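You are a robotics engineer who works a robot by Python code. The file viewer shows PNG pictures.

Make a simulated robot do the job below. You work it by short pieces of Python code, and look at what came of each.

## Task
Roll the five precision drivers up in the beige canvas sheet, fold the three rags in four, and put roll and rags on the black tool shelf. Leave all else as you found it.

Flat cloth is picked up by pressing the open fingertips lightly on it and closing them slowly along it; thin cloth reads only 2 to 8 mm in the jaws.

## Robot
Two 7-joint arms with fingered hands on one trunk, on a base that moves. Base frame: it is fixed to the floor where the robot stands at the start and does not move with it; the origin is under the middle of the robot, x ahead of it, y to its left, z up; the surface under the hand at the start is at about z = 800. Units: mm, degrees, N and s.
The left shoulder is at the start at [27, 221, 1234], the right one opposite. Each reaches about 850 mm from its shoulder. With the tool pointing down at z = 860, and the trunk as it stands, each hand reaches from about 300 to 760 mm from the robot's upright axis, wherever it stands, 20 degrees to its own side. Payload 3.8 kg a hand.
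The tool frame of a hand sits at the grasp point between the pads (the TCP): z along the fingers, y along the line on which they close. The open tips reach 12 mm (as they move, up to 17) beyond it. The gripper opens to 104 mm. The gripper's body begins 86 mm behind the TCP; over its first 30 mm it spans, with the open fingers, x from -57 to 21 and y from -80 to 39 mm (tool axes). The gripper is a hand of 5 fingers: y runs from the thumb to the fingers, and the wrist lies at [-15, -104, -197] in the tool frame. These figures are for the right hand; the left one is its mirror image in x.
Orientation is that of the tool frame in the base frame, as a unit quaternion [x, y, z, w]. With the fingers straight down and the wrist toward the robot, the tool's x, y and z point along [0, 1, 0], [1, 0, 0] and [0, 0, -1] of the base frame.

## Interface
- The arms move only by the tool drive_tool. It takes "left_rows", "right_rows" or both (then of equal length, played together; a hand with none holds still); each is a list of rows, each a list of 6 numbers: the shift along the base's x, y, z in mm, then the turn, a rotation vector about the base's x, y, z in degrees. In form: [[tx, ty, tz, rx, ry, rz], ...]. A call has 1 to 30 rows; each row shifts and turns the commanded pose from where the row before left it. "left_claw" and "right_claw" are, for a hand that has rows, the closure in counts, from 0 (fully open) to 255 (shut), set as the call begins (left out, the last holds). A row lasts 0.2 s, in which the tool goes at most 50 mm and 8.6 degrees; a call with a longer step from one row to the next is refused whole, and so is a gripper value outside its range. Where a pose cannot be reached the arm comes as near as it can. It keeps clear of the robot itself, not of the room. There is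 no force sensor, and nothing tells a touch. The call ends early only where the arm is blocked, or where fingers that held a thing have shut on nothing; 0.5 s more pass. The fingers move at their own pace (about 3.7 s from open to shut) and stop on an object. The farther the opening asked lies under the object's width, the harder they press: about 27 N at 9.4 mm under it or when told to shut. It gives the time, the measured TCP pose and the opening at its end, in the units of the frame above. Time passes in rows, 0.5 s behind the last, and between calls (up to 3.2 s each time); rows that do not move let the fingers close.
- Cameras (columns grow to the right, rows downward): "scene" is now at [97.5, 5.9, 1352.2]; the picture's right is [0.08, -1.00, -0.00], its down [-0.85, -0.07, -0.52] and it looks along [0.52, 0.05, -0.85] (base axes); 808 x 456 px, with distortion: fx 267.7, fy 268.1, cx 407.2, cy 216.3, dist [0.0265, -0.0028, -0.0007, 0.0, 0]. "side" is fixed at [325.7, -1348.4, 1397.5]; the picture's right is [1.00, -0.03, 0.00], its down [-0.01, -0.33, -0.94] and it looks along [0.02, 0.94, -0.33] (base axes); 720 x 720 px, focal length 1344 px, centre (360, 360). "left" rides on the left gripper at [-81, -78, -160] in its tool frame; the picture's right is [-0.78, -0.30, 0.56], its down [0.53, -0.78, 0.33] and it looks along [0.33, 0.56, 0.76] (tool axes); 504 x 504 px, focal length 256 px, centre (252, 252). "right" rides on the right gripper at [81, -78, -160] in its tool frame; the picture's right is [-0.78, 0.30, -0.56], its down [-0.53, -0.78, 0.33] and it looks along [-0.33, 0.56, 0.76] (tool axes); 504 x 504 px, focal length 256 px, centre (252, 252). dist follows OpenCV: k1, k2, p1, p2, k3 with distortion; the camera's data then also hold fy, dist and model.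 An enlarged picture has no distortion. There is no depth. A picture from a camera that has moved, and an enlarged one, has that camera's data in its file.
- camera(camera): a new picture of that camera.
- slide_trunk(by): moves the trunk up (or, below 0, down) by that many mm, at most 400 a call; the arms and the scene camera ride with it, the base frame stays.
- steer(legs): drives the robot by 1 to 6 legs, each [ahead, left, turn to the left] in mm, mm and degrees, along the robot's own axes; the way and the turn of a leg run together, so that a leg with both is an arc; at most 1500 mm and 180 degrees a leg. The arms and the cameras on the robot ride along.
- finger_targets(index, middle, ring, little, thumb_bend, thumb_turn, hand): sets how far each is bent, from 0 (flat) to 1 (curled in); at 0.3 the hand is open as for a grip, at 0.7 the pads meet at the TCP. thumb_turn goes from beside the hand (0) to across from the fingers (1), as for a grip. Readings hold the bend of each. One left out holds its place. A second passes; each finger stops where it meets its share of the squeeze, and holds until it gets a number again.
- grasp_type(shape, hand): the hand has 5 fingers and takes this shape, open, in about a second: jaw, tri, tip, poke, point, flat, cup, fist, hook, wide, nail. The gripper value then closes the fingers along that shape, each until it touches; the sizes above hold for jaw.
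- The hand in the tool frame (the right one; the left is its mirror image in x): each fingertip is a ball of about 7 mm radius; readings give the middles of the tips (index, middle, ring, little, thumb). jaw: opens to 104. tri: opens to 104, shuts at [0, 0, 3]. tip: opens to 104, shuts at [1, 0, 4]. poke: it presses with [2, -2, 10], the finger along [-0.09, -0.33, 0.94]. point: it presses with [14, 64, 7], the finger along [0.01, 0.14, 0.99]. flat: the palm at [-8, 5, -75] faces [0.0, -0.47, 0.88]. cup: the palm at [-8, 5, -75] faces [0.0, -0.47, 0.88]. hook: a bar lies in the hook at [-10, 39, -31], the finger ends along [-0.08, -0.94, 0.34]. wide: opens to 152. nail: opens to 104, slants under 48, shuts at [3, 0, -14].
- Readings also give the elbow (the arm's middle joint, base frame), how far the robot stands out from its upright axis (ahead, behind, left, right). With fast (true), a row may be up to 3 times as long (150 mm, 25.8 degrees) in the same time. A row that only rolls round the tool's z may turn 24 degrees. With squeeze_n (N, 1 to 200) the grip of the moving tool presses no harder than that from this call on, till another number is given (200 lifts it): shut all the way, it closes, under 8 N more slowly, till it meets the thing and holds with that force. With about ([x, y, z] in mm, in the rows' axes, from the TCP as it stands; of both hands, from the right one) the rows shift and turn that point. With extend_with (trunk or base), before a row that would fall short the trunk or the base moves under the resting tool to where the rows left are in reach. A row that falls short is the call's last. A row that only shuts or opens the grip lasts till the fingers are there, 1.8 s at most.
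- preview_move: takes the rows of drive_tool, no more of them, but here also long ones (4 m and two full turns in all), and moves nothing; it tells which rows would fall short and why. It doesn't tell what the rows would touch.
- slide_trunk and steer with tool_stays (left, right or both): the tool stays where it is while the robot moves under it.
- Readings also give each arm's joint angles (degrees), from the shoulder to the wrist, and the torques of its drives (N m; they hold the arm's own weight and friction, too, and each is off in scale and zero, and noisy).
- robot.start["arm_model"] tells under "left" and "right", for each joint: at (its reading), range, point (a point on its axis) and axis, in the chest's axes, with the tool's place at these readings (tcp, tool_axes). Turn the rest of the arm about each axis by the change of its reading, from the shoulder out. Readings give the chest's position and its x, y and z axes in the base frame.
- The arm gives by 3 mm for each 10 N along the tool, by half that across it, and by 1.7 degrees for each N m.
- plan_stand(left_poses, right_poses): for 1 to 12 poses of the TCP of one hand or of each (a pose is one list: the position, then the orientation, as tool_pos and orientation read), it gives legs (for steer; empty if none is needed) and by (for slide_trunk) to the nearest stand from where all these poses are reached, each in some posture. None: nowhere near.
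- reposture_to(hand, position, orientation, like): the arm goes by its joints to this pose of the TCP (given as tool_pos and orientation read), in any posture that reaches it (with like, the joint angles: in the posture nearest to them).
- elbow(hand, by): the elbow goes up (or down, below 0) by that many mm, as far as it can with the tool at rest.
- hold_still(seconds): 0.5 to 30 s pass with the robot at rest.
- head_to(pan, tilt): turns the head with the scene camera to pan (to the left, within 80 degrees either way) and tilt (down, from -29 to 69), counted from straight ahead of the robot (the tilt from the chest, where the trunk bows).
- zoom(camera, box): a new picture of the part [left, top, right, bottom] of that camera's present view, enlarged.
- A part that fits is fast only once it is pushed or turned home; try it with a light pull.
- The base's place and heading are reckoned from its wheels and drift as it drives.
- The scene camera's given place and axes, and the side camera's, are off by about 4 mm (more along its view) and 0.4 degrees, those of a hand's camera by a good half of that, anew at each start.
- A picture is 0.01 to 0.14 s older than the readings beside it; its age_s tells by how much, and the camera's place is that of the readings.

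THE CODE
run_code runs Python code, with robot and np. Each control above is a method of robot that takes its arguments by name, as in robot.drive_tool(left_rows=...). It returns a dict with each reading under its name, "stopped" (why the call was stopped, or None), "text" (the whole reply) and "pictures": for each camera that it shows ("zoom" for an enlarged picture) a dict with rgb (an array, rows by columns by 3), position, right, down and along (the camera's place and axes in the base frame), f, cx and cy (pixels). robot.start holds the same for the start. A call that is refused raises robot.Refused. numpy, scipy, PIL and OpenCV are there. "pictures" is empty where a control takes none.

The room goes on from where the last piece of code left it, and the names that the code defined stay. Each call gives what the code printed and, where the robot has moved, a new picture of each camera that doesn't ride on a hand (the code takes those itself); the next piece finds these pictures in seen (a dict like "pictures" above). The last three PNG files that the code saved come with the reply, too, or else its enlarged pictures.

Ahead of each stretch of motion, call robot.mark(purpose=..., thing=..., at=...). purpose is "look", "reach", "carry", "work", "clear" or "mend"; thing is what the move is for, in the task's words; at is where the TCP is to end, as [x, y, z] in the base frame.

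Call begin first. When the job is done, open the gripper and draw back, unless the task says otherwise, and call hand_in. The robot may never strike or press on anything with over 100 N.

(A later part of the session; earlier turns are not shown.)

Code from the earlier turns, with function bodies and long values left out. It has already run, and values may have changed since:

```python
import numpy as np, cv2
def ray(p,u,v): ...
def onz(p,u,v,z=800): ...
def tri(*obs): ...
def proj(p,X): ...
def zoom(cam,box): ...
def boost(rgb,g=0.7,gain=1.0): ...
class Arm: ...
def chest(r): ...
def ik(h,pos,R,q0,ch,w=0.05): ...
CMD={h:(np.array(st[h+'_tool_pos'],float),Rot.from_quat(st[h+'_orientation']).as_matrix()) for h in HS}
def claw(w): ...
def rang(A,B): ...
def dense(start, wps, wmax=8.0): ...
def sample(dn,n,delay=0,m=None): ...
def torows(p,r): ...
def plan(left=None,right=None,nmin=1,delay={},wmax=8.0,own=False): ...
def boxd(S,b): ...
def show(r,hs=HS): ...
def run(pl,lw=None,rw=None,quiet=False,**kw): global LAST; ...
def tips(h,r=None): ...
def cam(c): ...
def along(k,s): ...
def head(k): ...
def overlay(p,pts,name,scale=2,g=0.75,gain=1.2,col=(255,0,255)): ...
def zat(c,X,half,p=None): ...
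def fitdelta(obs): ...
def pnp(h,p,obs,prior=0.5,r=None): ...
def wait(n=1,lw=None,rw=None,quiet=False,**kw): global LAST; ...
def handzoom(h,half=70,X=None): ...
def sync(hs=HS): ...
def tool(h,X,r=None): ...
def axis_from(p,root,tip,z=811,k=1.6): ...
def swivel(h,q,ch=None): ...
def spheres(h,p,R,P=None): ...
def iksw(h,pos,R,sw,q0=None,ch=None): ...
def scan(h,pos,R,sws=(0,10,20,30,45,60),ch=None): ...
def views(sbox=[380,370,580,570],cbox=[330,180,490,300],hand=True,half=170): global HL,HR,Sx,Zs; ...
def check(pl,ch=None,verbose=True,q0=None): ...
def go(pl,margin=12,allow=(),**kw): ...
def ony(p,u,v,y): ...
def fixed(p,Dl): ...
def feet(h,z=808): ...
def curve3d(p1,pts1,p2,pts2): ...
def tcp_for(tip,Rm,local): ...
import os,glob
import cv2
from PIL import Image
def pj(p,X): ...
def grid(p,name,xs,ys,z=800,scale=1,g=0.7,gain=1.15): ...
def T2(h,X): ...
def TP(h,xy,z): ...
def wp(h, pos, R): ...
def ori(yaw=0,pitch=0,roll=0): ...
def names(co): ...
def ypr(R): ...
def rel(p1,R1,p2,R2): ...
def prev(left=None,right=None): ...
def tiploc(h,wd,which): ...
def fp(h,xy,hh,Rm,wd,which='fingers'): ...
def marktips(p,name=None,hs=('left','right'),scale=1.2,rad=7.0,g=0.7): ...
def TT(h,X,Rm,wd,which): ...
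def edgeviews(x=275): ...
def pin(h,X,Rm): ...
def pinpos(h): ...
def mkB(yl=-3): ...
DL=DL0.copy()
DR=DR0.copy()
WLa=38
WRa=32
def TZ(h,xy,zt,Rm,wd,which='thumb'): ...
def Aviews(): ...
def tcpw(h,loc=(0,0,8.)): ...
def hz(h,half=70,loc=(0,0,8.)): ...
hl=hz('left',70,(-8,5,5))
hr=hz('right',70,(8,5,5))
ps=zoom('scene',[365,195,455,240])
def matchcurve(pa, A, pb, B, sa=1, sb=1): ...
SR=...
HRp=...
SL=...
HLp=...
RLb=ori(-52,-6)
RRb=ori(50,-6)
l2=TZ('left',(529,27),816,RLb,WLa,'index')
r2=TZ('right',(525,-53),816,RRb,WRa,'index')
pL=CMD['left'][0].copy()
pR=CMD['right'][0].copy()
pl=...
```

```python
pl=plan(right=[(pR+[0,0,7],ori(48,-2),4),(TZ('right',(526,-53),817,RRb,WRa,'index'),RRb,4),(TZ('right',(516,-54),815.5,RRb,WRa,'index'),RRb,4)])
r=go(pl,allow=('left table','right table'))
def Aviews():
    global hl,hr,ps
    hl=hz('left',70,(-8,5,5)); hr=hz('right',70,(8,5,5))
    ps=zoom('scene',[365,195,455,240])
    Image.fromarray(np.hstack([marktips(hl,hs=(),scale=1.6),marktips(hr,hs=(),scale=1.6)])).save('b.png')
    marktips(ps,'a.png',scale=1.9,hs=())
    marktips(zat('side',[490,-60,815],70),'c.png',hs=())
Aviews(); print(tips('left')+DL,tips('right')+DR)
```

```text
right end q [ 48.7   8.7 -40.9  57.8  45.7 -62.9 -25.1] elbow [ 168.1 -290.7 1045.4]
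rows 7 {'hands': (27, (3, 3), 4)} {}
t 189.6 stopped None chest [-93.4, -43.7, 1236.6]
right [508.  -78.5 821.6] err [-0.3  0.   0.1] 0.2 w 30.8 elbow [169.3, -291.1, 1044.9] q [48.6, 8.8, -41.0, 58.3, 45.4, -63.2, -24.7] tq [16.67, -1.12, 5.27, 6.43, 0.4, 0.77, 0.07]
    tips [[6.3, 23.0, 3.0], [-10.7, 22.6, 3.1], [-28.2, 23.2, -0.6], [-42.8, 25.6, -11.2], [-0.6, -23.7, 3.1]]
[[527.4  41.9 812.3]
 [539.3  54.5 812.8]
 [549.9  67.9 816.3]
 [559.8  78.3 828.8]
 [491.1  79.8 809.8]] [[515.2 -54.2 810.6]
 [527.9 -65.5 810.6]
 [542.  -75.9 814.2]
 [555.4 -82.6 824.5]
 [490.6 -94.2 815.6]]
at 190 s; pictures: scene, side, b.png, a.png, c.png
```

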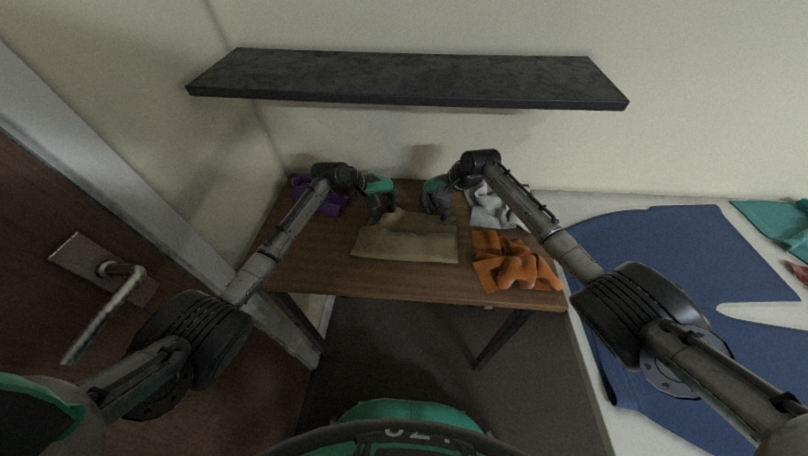

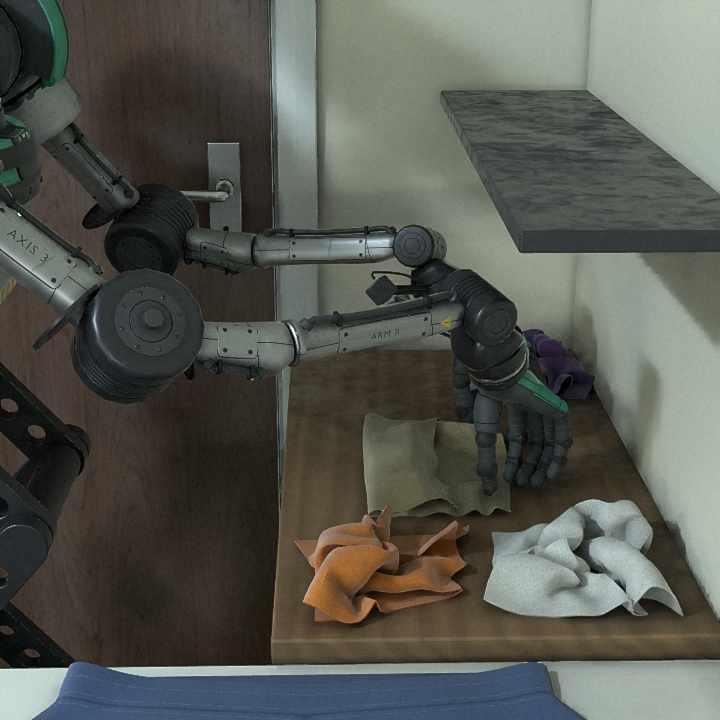

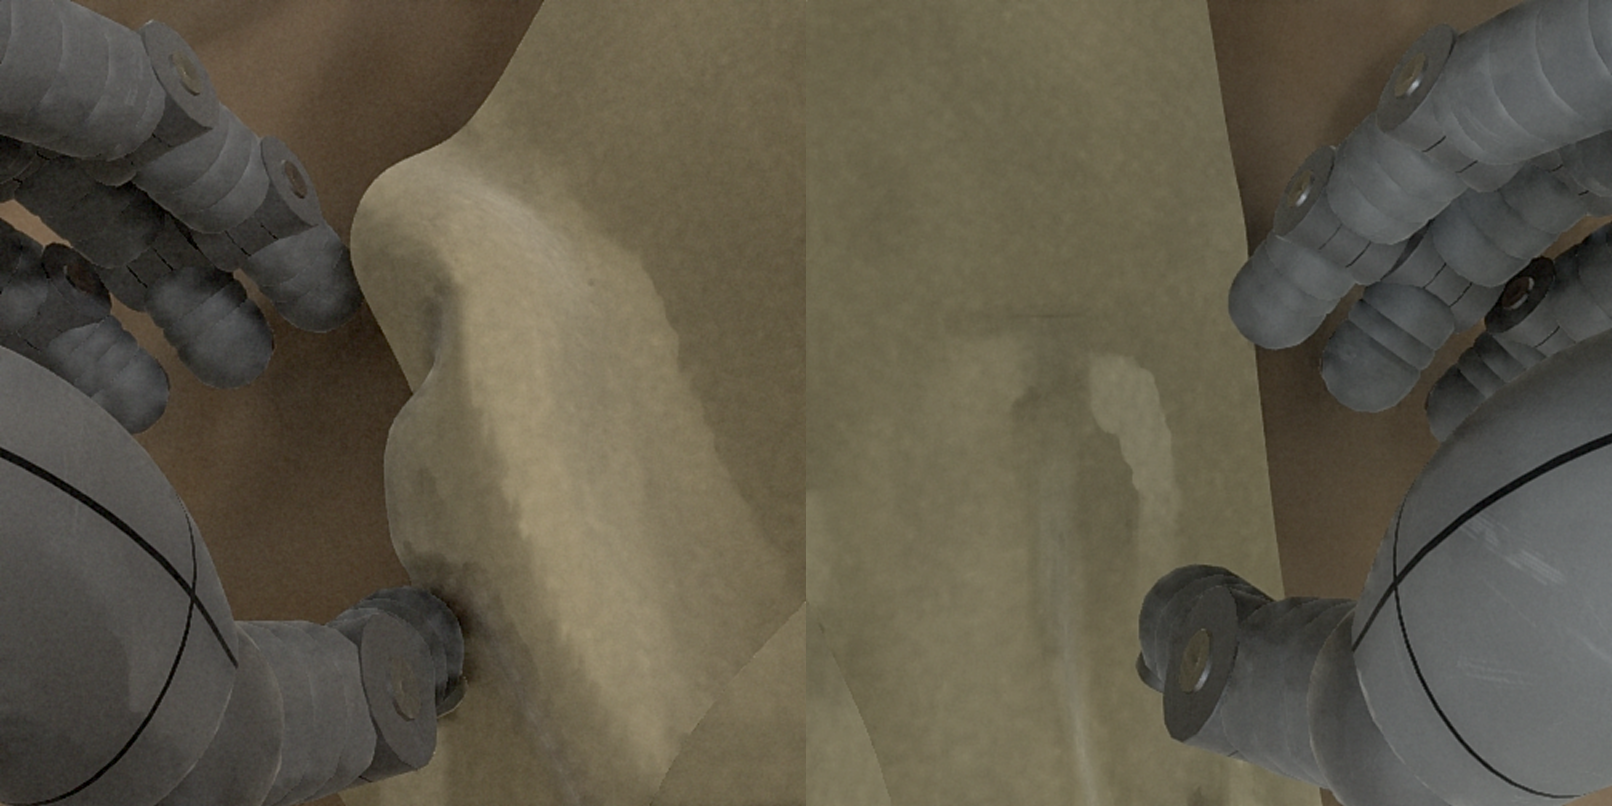

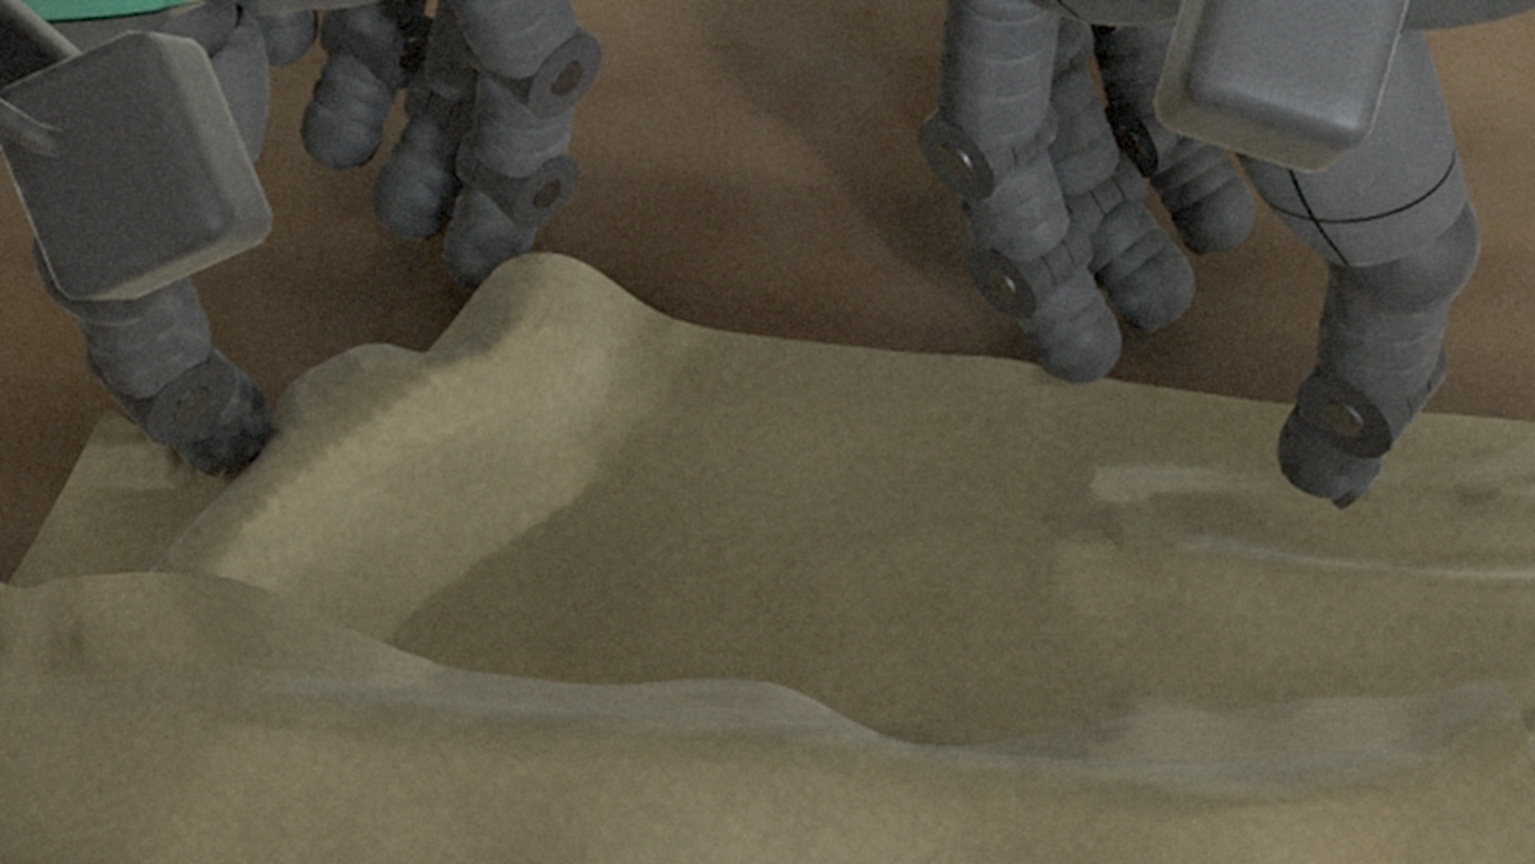

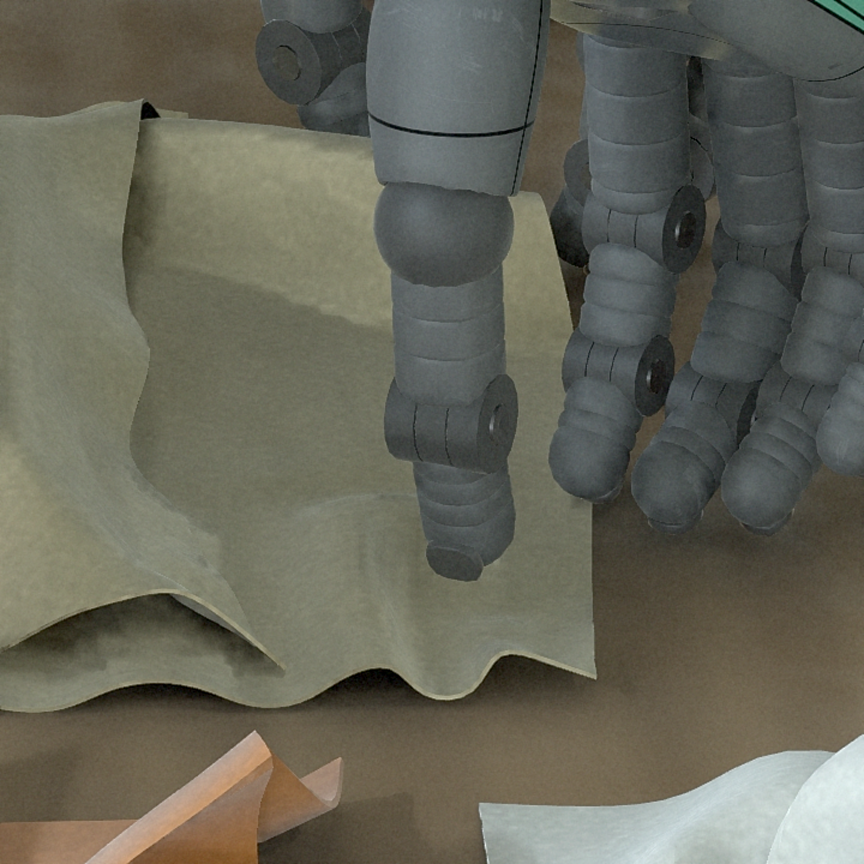

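```python
thL_cmd=CMD['left'][0]+CMD['left'][1]@tiploc('left',WLa,'thumb')
RLb=ori(-57,2.5); WLb=50
l2=tcp_for(thL_cmd+[0,0,0.5],RLb,tiploc('left',WLb,'thumb'))
RRb=ori(60,3.5); WRb=48
r2=TZ('right',(495,-120),826,RRb,WRa)
robot.mark(purpose='mend',thing='beige canvas sheet',at=[float(x) for x in l2])
lmid=tcp_for(thL_cmd,ori(-42,3.5),tiploc('left',WLb,'thumb'))
pl=plan(left=[(lmid,ori(-42,3.5),3.0),(tcp_for(thL_cmd+[0,0,0.3],ori(-50,3),tiploc('left',WLb,'thumb')),ori(-50,3),2.5),(l2,RLb,2.5)],right=[(CMD['right'][0]+[0,-6,8],None,8),(r2,RRb,9)],own=True)
r=go(pl,lw=WLb,allow=('left table','right table'))
Aviews(); print(tips('left')+DL,tips('right')+DR)
```

```text
left end q [ 40.3  11.9 -25.3  62.   51.7 -63.9 -47. ] elbow [ 141.4  224.9 1020. ]
right end q [ 44.7  14.  -35.1  61.6  59.1 -61.  -44.7] elbow [ 153.7 -319.2 1034.4]
rows 7 {'hands': (28, (3, 3), 0), 'left lever': (44, 16, 1)} {'q2': (np.float64(11.9), 7)}
t 191.5 stopped None chest [-93.0, -43.7, 1236.5]
left [510.3  43.1 817.6] err [ 0.4 -0.3  0.6] 0.3 w 41.9 elbow [142.0, 225.1, 1020.7] q [40.6, 12.1, -25.7, 62.1, 51.8, -64.0, -46.8] tq [13.99, 0.92, 2.93, 5.89, 0.63, 0.57, -0.1]
    tips [[-6.2, 25.2, 2.8], [10.7, 28.2, 2.1], [28.6, 24.9, 0.2], [43.1, 27.0, -11.4], [-0.7, -26.2, 2.8]]
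right [ 510.3 -101.7  830.6] err [0.9 0.6 0.3] 0.2 w 30.8 elbow [155.0, -319.1, 1035.0] q [44.9, 14.0, -35.4, 61.6, 59.0, -61.0, -44.2] tq [15.97, -0.1, 5.02, 6.5, 0.59, 0.64, 0.08]
    tips [[6.3, 23.0, 3.0], [-10.7, 22.6, 3.1], [-28.2, 23.2, -0.6], [-42.8, 25.6, -11.2], [-0.6, -23.7, 3.1]]
[[517.3  27.5 811.8]
 [533.1  34.1 812.7]
 [546.3  46.7 814.5]
 [559.4  53.1 826.2]
 [494.1  73.6 809.7]] [[ 514.   -75.5  823.5]
 [ 528.5  -84.4  823.3]
 [ 543.8  -92.9  827. ]
 [ 557.3  -98.7  837.7]
 [ 496.5 -119.3  820.6]]
at 192 s; pictures: scene, side, b.png, a.png, c.png
```

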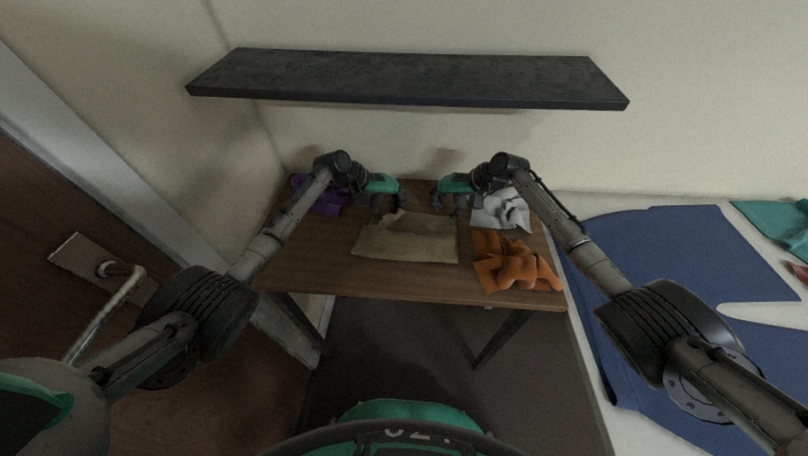

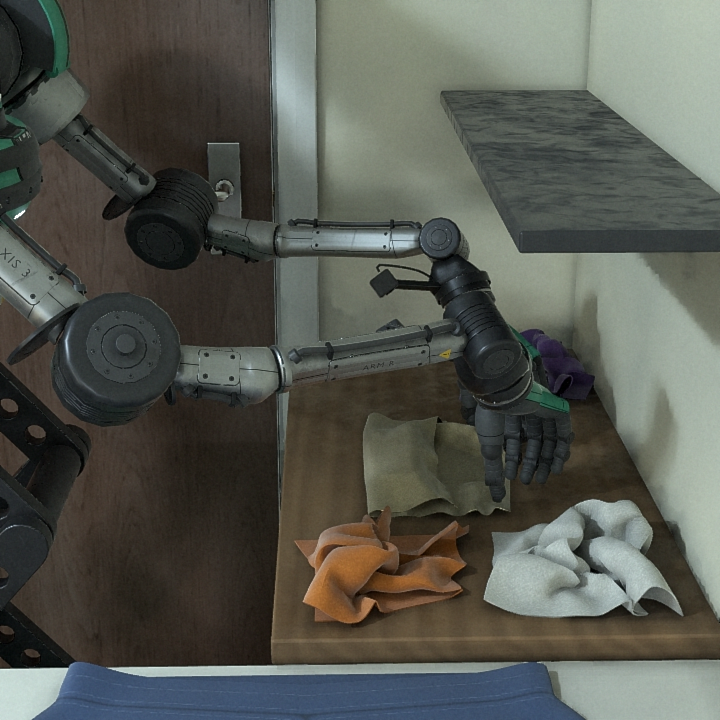

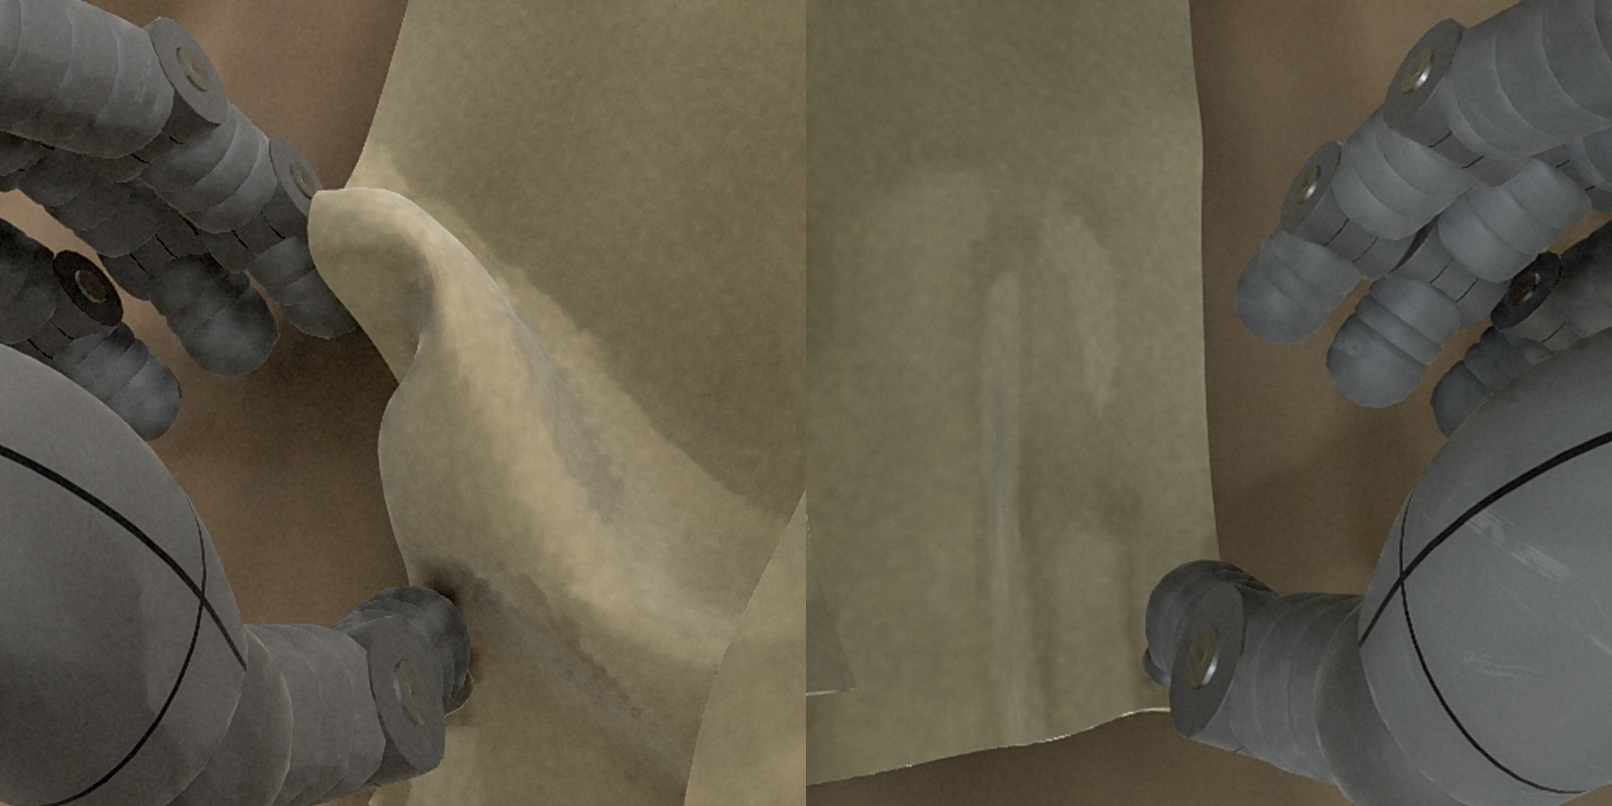

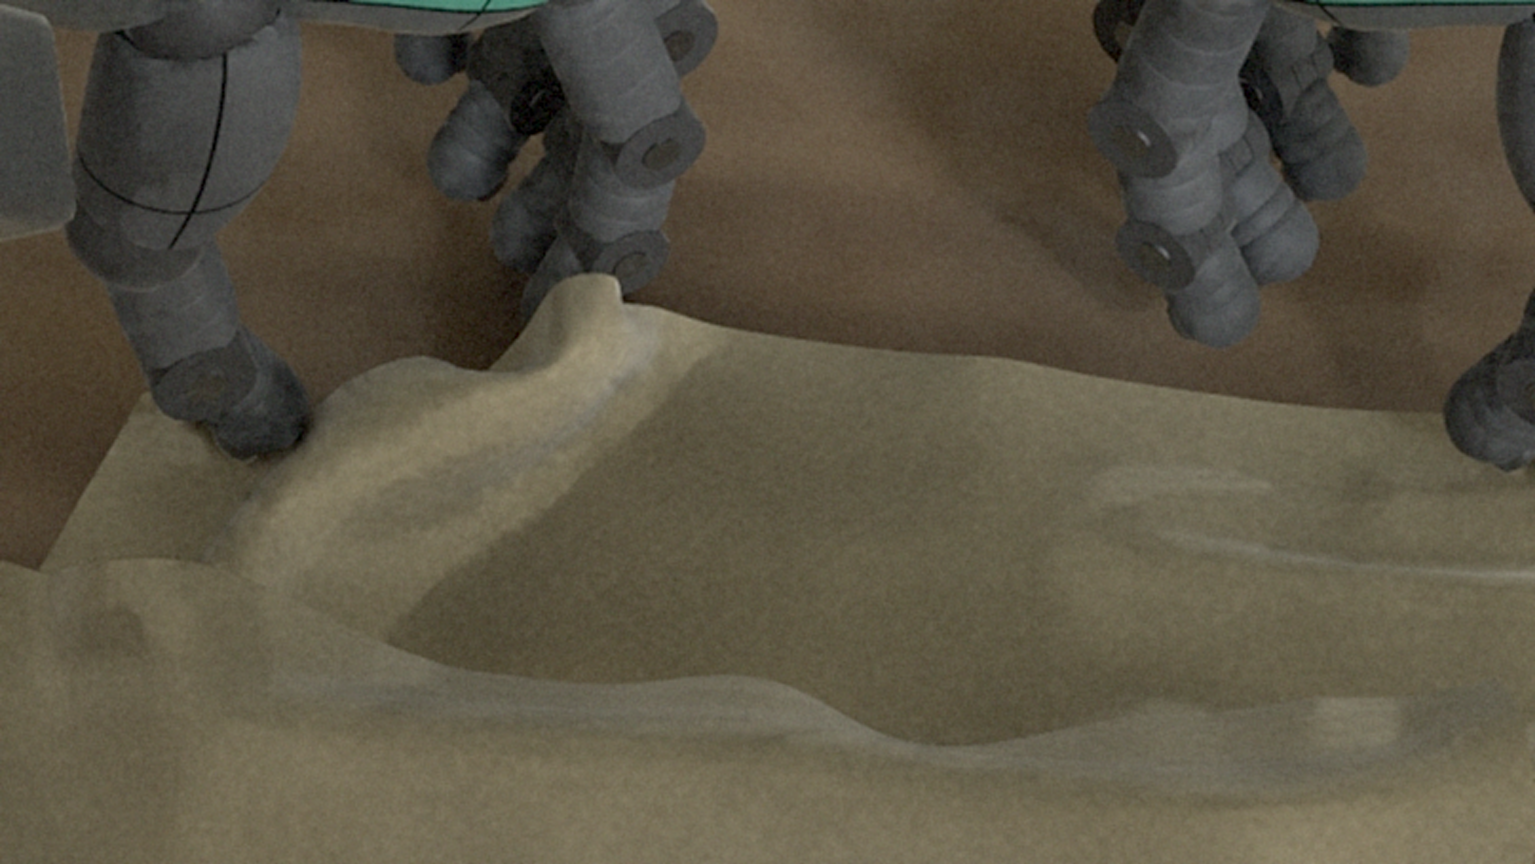

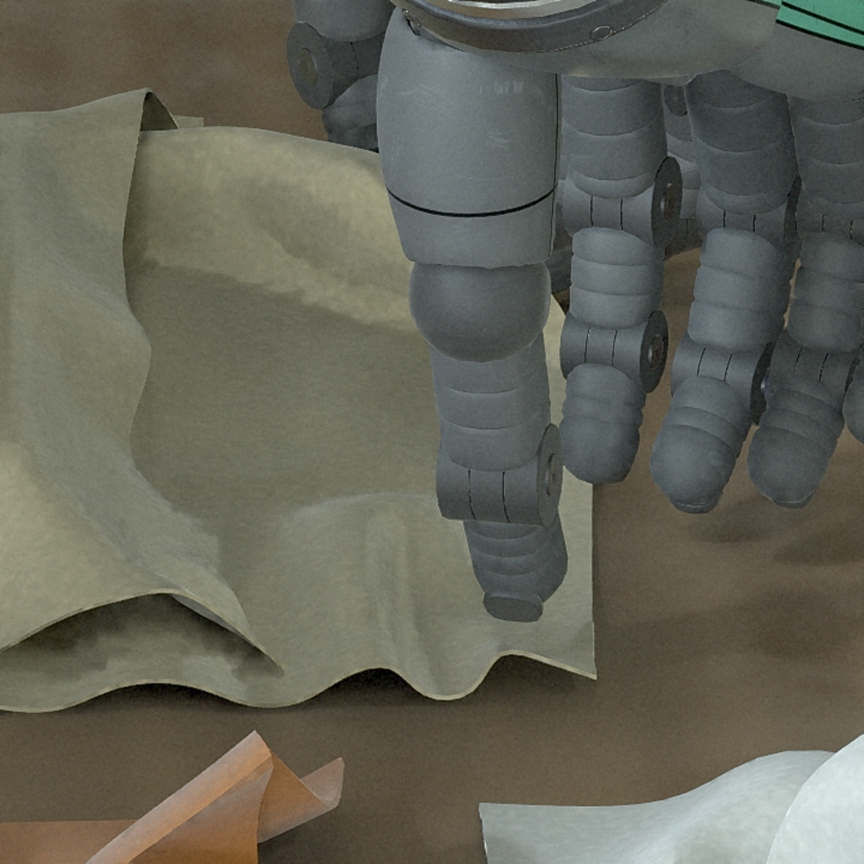

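```python
pL,RLc=CMD['left']
yax=RLc[:,1]
l3=pL-yax*12
robot.mark(purpose='reach',thing='beige canvas sheet',at=[float(x) for x in l3])
pl=plan(left=[(l3,None,2.7)])
r=go(pl,lw=14,allow=('left table','right table'))
Aviews(); print(tips('left')+DL)
```

```text
left end q [ 38.7  13.7 -25.   64.8  52.5 -64.5 -46.7] elbow [ 134.5  234.  1015.7]
rows 6 {'hands': (41, (3, 3), 0), 'left lever': (40, 16, 6)} {'q2': (np.float64(12.1), 0)}
STOPPED time: 192.8
left_tool_pos: [505.3, 50.7, 815.6]
left_orientation: [0.959, 0.282, 0.006, 0.02]
left_grip_width: 16.6
left_shape: jaw
left_bend: [0.7, 0.65, 0.67, 0.67, 0.65, 1.0]
left_fingertips: [[-5.7, 8.9, 2.7], [10.3, 14.5, 3.2], [28.2, 11.8, -0.3], [43.6, 14.5, -12.0], [-1.4, -5.9, -0.2]]
left_joint angles: [39.2, 13.2, -25.2, 63.8, 52.3, -64.3, -47.0]
left_joint torques: [14.62, 0.73, 3.32, 6.57, 0.66, 0.61, -0.07]
left_elbow: [136.9, 230.8, 1017.1]
right_tool_pos: [510.2, -101.9, 830.4]
right_orientation: [0.261, 0.965, 0.029, 0.007]
right_grip_width: 30.8
right_shape: jaw
right_bend: [0.58, 0.58, 0.58, 0.58, 0.58, 1.0]
right_fingertips: [[6.3, 23.0, 3.0], [-10.7, 22.6, 3.1], [-28.2, 23.2, -0.6], [-42.8, 25.6, -11.2], [-0.6, -23.7, 3.1]]
right_joint angles: [44.8, 14.0, -35.4, 61.6, 59.0, -61.0, -44.1]
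right_joint torques: [16.18, -0.58, 5.42, 6.35, 0.59, 0.7, 0.08]
right_elbow: [155.0, -319.1, 1035.0]
left joints allow a turn about the tool's z of: [30.0, -140.0]
trunk travel left (down, up): [-308.0, 149.0]
robot x, y, heading: [-77.4, -45.9, -0.1]
stands out: [660.0, 370.0, 350.0, 350.0]
chest position: [-93.0, -43.7, 1236.6]
chest axes: [[0.9982, -0.0014, -0.0598], [0.0014, 1.0, 0.0], [0.0598, -0.0001, 0.9982]]
head pan, tilt: [4.6, 46.1]
stopped in row 5 (left hand): the held thing left the tool; the commanded pose is now the measured one
t 192.8 stopped stopped in row 5 (left hand): the held thing left the tool; the commanded pose is now the measured one chest [-93.0, -43.7, 1236.6]
left [505.3  50.7 815.6] err [ 1.9 -2.7 -0.9] 0.3 w 16.6 elbow [136.9, 230.8, 1017.1] q [39.2, 13.2, -25.2, 63.8, 52.3, -64.3, -47.0] tq [14.62, 0.73, 3.32, 6.57, 0.66, 0.61, -0.07]
    tips [[-5.7, 8.9, 2.7], [10.3, 14.5, 3.2], [28.2, 11.8, -0.3], [43.6, 14.5, -12.0], [-1.4, -5.9, -0.2]]
Traceback (most recent call last):
  File "code99", line 6, in <module>
    r=go(pl,lw=14,allow=('left table','right table'))
  File "code47", line 33, in go
    if r['stopped']: sync(list(pl));raise SystemExit
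                                    ^^^^^^^^^^^^^^^^
SystemExit
at 193 s; pictures: scene, side
```

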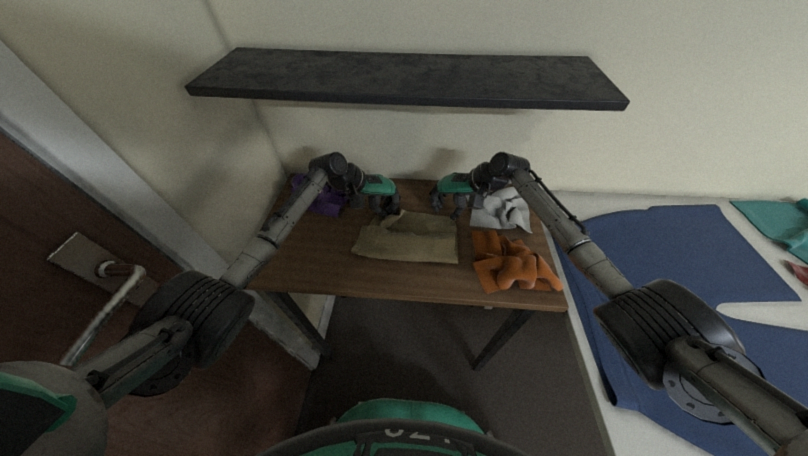

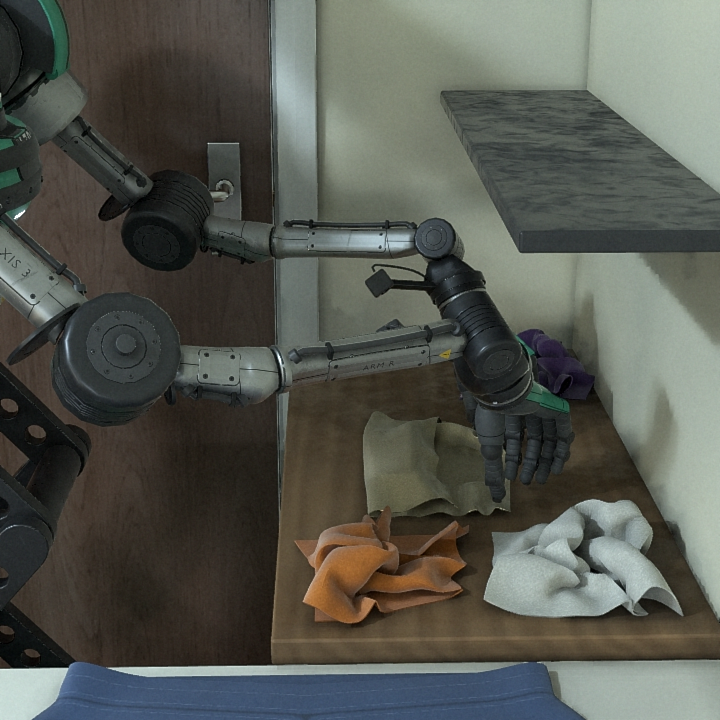

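```python
Aviews(); print(tips('left')+DL)
```

```text
[[503.9  49.  809.3]
 [520.4  53.  809. ]
 [533.9  65.1 812.4]
 [548.   71.5 824.2]
 [499.4  63.9 811.6]]
at 193 s; pictures: b.png, a.png, c.png
```

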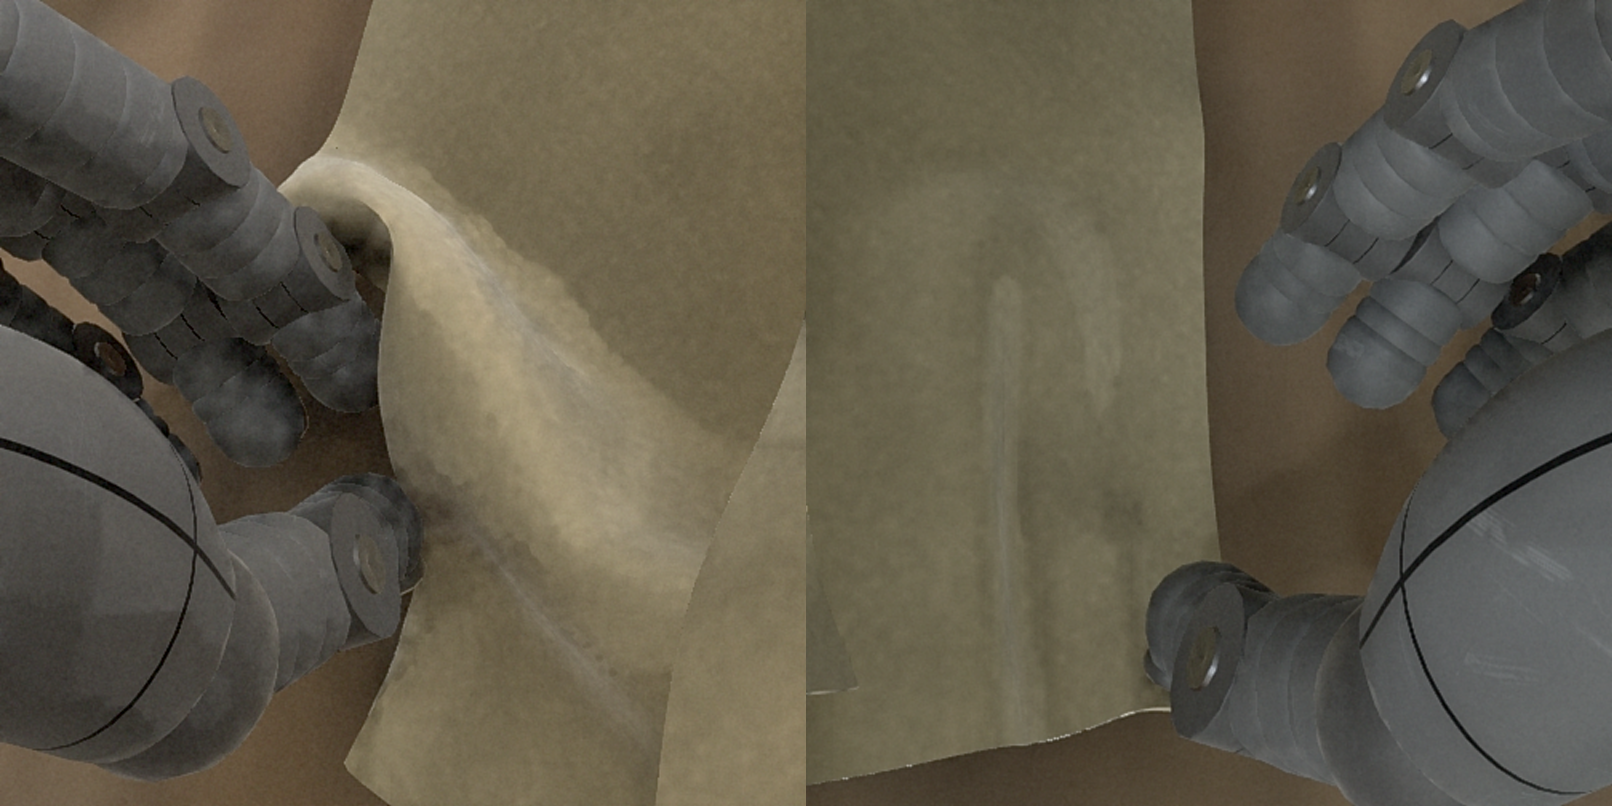

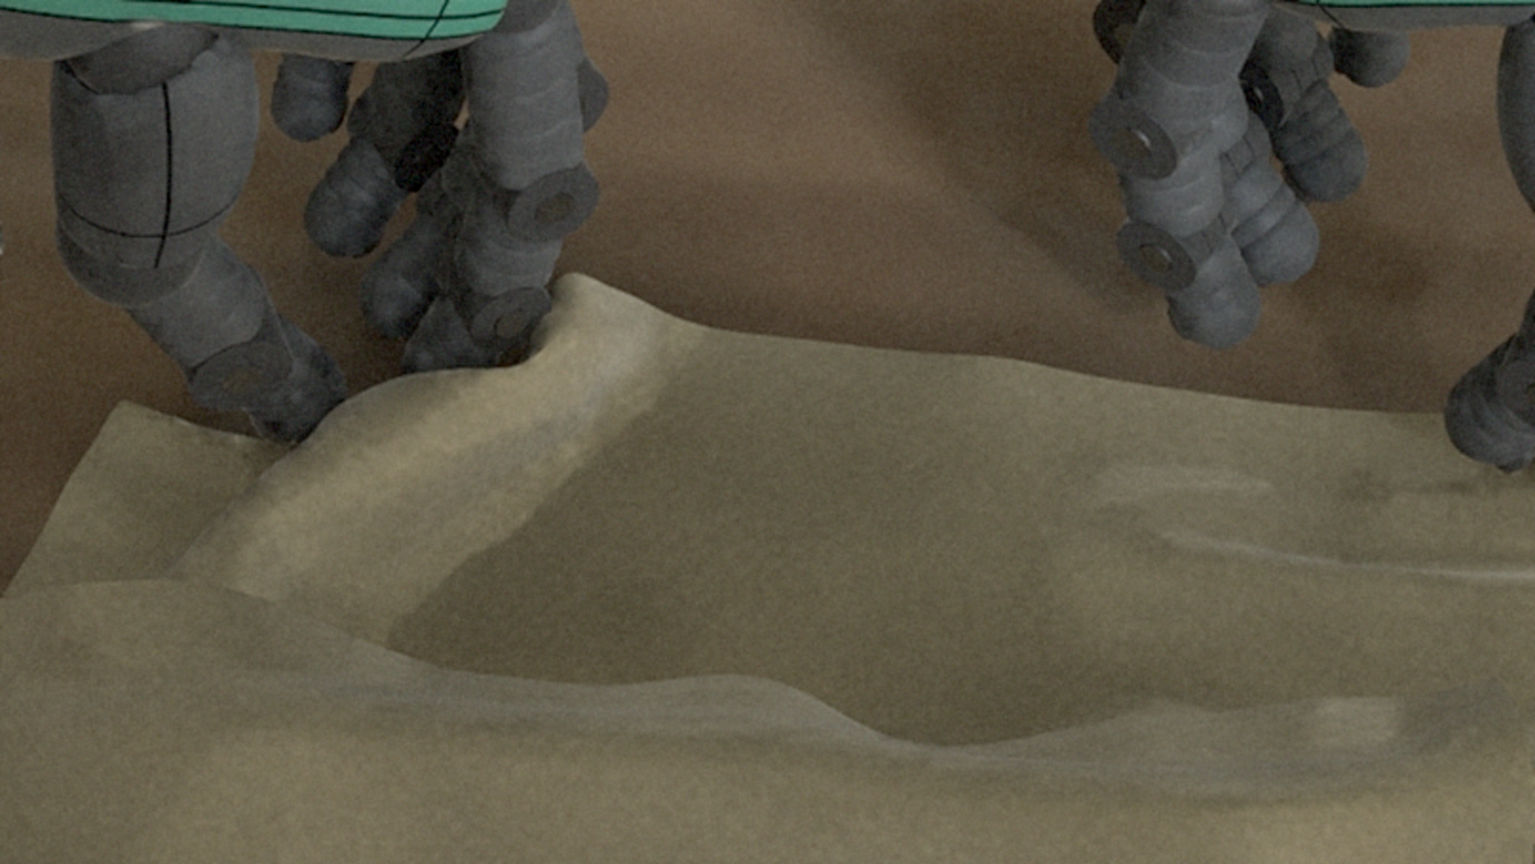

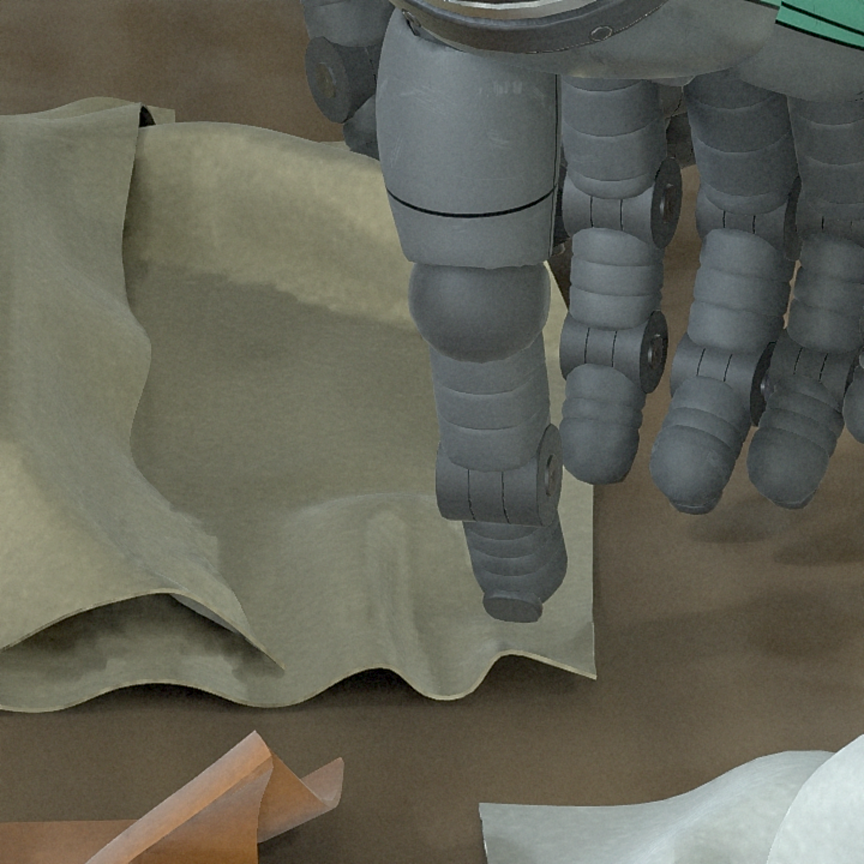

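```python
WP=50
RLp=ori(-57,0.5); RRp=ori(59,0.5)
l0=TZ('left',(474,115),832,RLp,WP); r0=TZ('right',(476,-119),830,RRp,WP)
pL=CMD['left'][0].copy()
robot.mark(purpose='mend',thing='beige canvas sheet',at=[float(x) for x in l0])
r=go(plan(left=[(pL+[3,0,22],None,8)],right=[(CMD['right'][0]+[-3,0,5],None,4)]),rw=WP,allow=('left table','right table'),quiet=True)
r=go(plan(left=[(l0+[0,0,6],RLp,9)],right=[(r0,RRp,9)],nmin=5),lw=WP,rw=WP,allow=('left table','right table'))
ps=zoom('scene',[350,185,470,245])
im=marktips(ps,scale=1.9)
for x in range(460,541,20):
    for y in range(-140,141,20):
        u,v=pj(ps,[x,y,800])*1.9
        cv2.circle(im,(int(u),int(v)),2,(255,0,255),-1); cv2.putText(im,f'{x},{y}',(int(u)+3,int(v)-3),cv2.FONT_HERSHEY_SIMPLEX,0.33,(255,255,0),1,cv2.LINE_AA)
Image.fromarray(im).save('a.png')
ims=[]
for h,D_,y0 in (('left',DL,90),('right',DR,-100)):
    p_=fixed(zat(h,[490,y0,805],70),D_)
    grid(p_,'t.png',range(460,541,20),range(y0-60,y0+41,20),z=800,scale=1.7); ims.append(np.array(Image.open('t.png')))
Image.fromarray(np.hstack(ims)).save('b.png'); os.remove('t.png')
```

```text
left end q [ 40.3  13.7 -25.   66.   52.2 -66.8 -45. ] elbow [ 140.8  234.2 1021.4]
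right end q [ 44.2  14.8 -35.3  63.7  58.9 -61.6 -43.4] elbow [ 152.  -323.2 1033.2]
rows 4 {'hands': (47, (3, 3), 4), 'left lever': (40, 16, 4)} {'q2': (np.float64(13.2), 0)}
left end q [ 37.8  17.5 -24.1  71.4  52.6 -69.9 -43.6] elbow [ 129.   253.4 1016.9]
right end q [ 43.9  14.5 -37.3  66.3  55.  -63.1 -37.7] elbow [ 150.6 -321.1 1031.2]
rows 5 {'hands': (47, (3, 3), 0), 'left lever': (21, 16, 5)} {'q2': (np.float64(13.7), 0)}
t 196.1 stopped None chest [-93.0, -43.6, 1236.6]
left [493.7  78.2 841. ] err [ 0.2 -0.1 -0.1] 0.4 w 46.0 elbow [128.1, 252.9, 1016.9] q [37.7, 17.6, -24.0, 71.4, 52.9, -69.8, -43.9] tq [14.3, 1.98, 3.71, 6.65, 0.55, 0.44, 0.0]
    tips [[-6.4, 31.9, 4.1], [11.1, 32.4, 3.8], [27.4, 32.2, 0.2], [43.5, 34.9, -11.9], [0.4, -32.6, 3.4]]
right [496.  -92.7 833. ] err [ 0.5  0.9 -0.1] 0.3 w 48.1 elbow [151.1, -319.9, 1032.0] q [44.1, 14.3, -37.4, 66.1, 54.8, -63.2, -37.3] tq [16.15, -0.46, 5.72, 6.14, 0.56, 0.77, 0.0]
    tips [[5.8, 31.9, 4.0], [-11.0, 32.4, 4.5], [-27.9, 32.6, 0.5], [-43.1, 34.9, -12.2], [-0.2, -32.6, 3.2]]
at 196 s; pictures: scene, side, a.png, b.png
```

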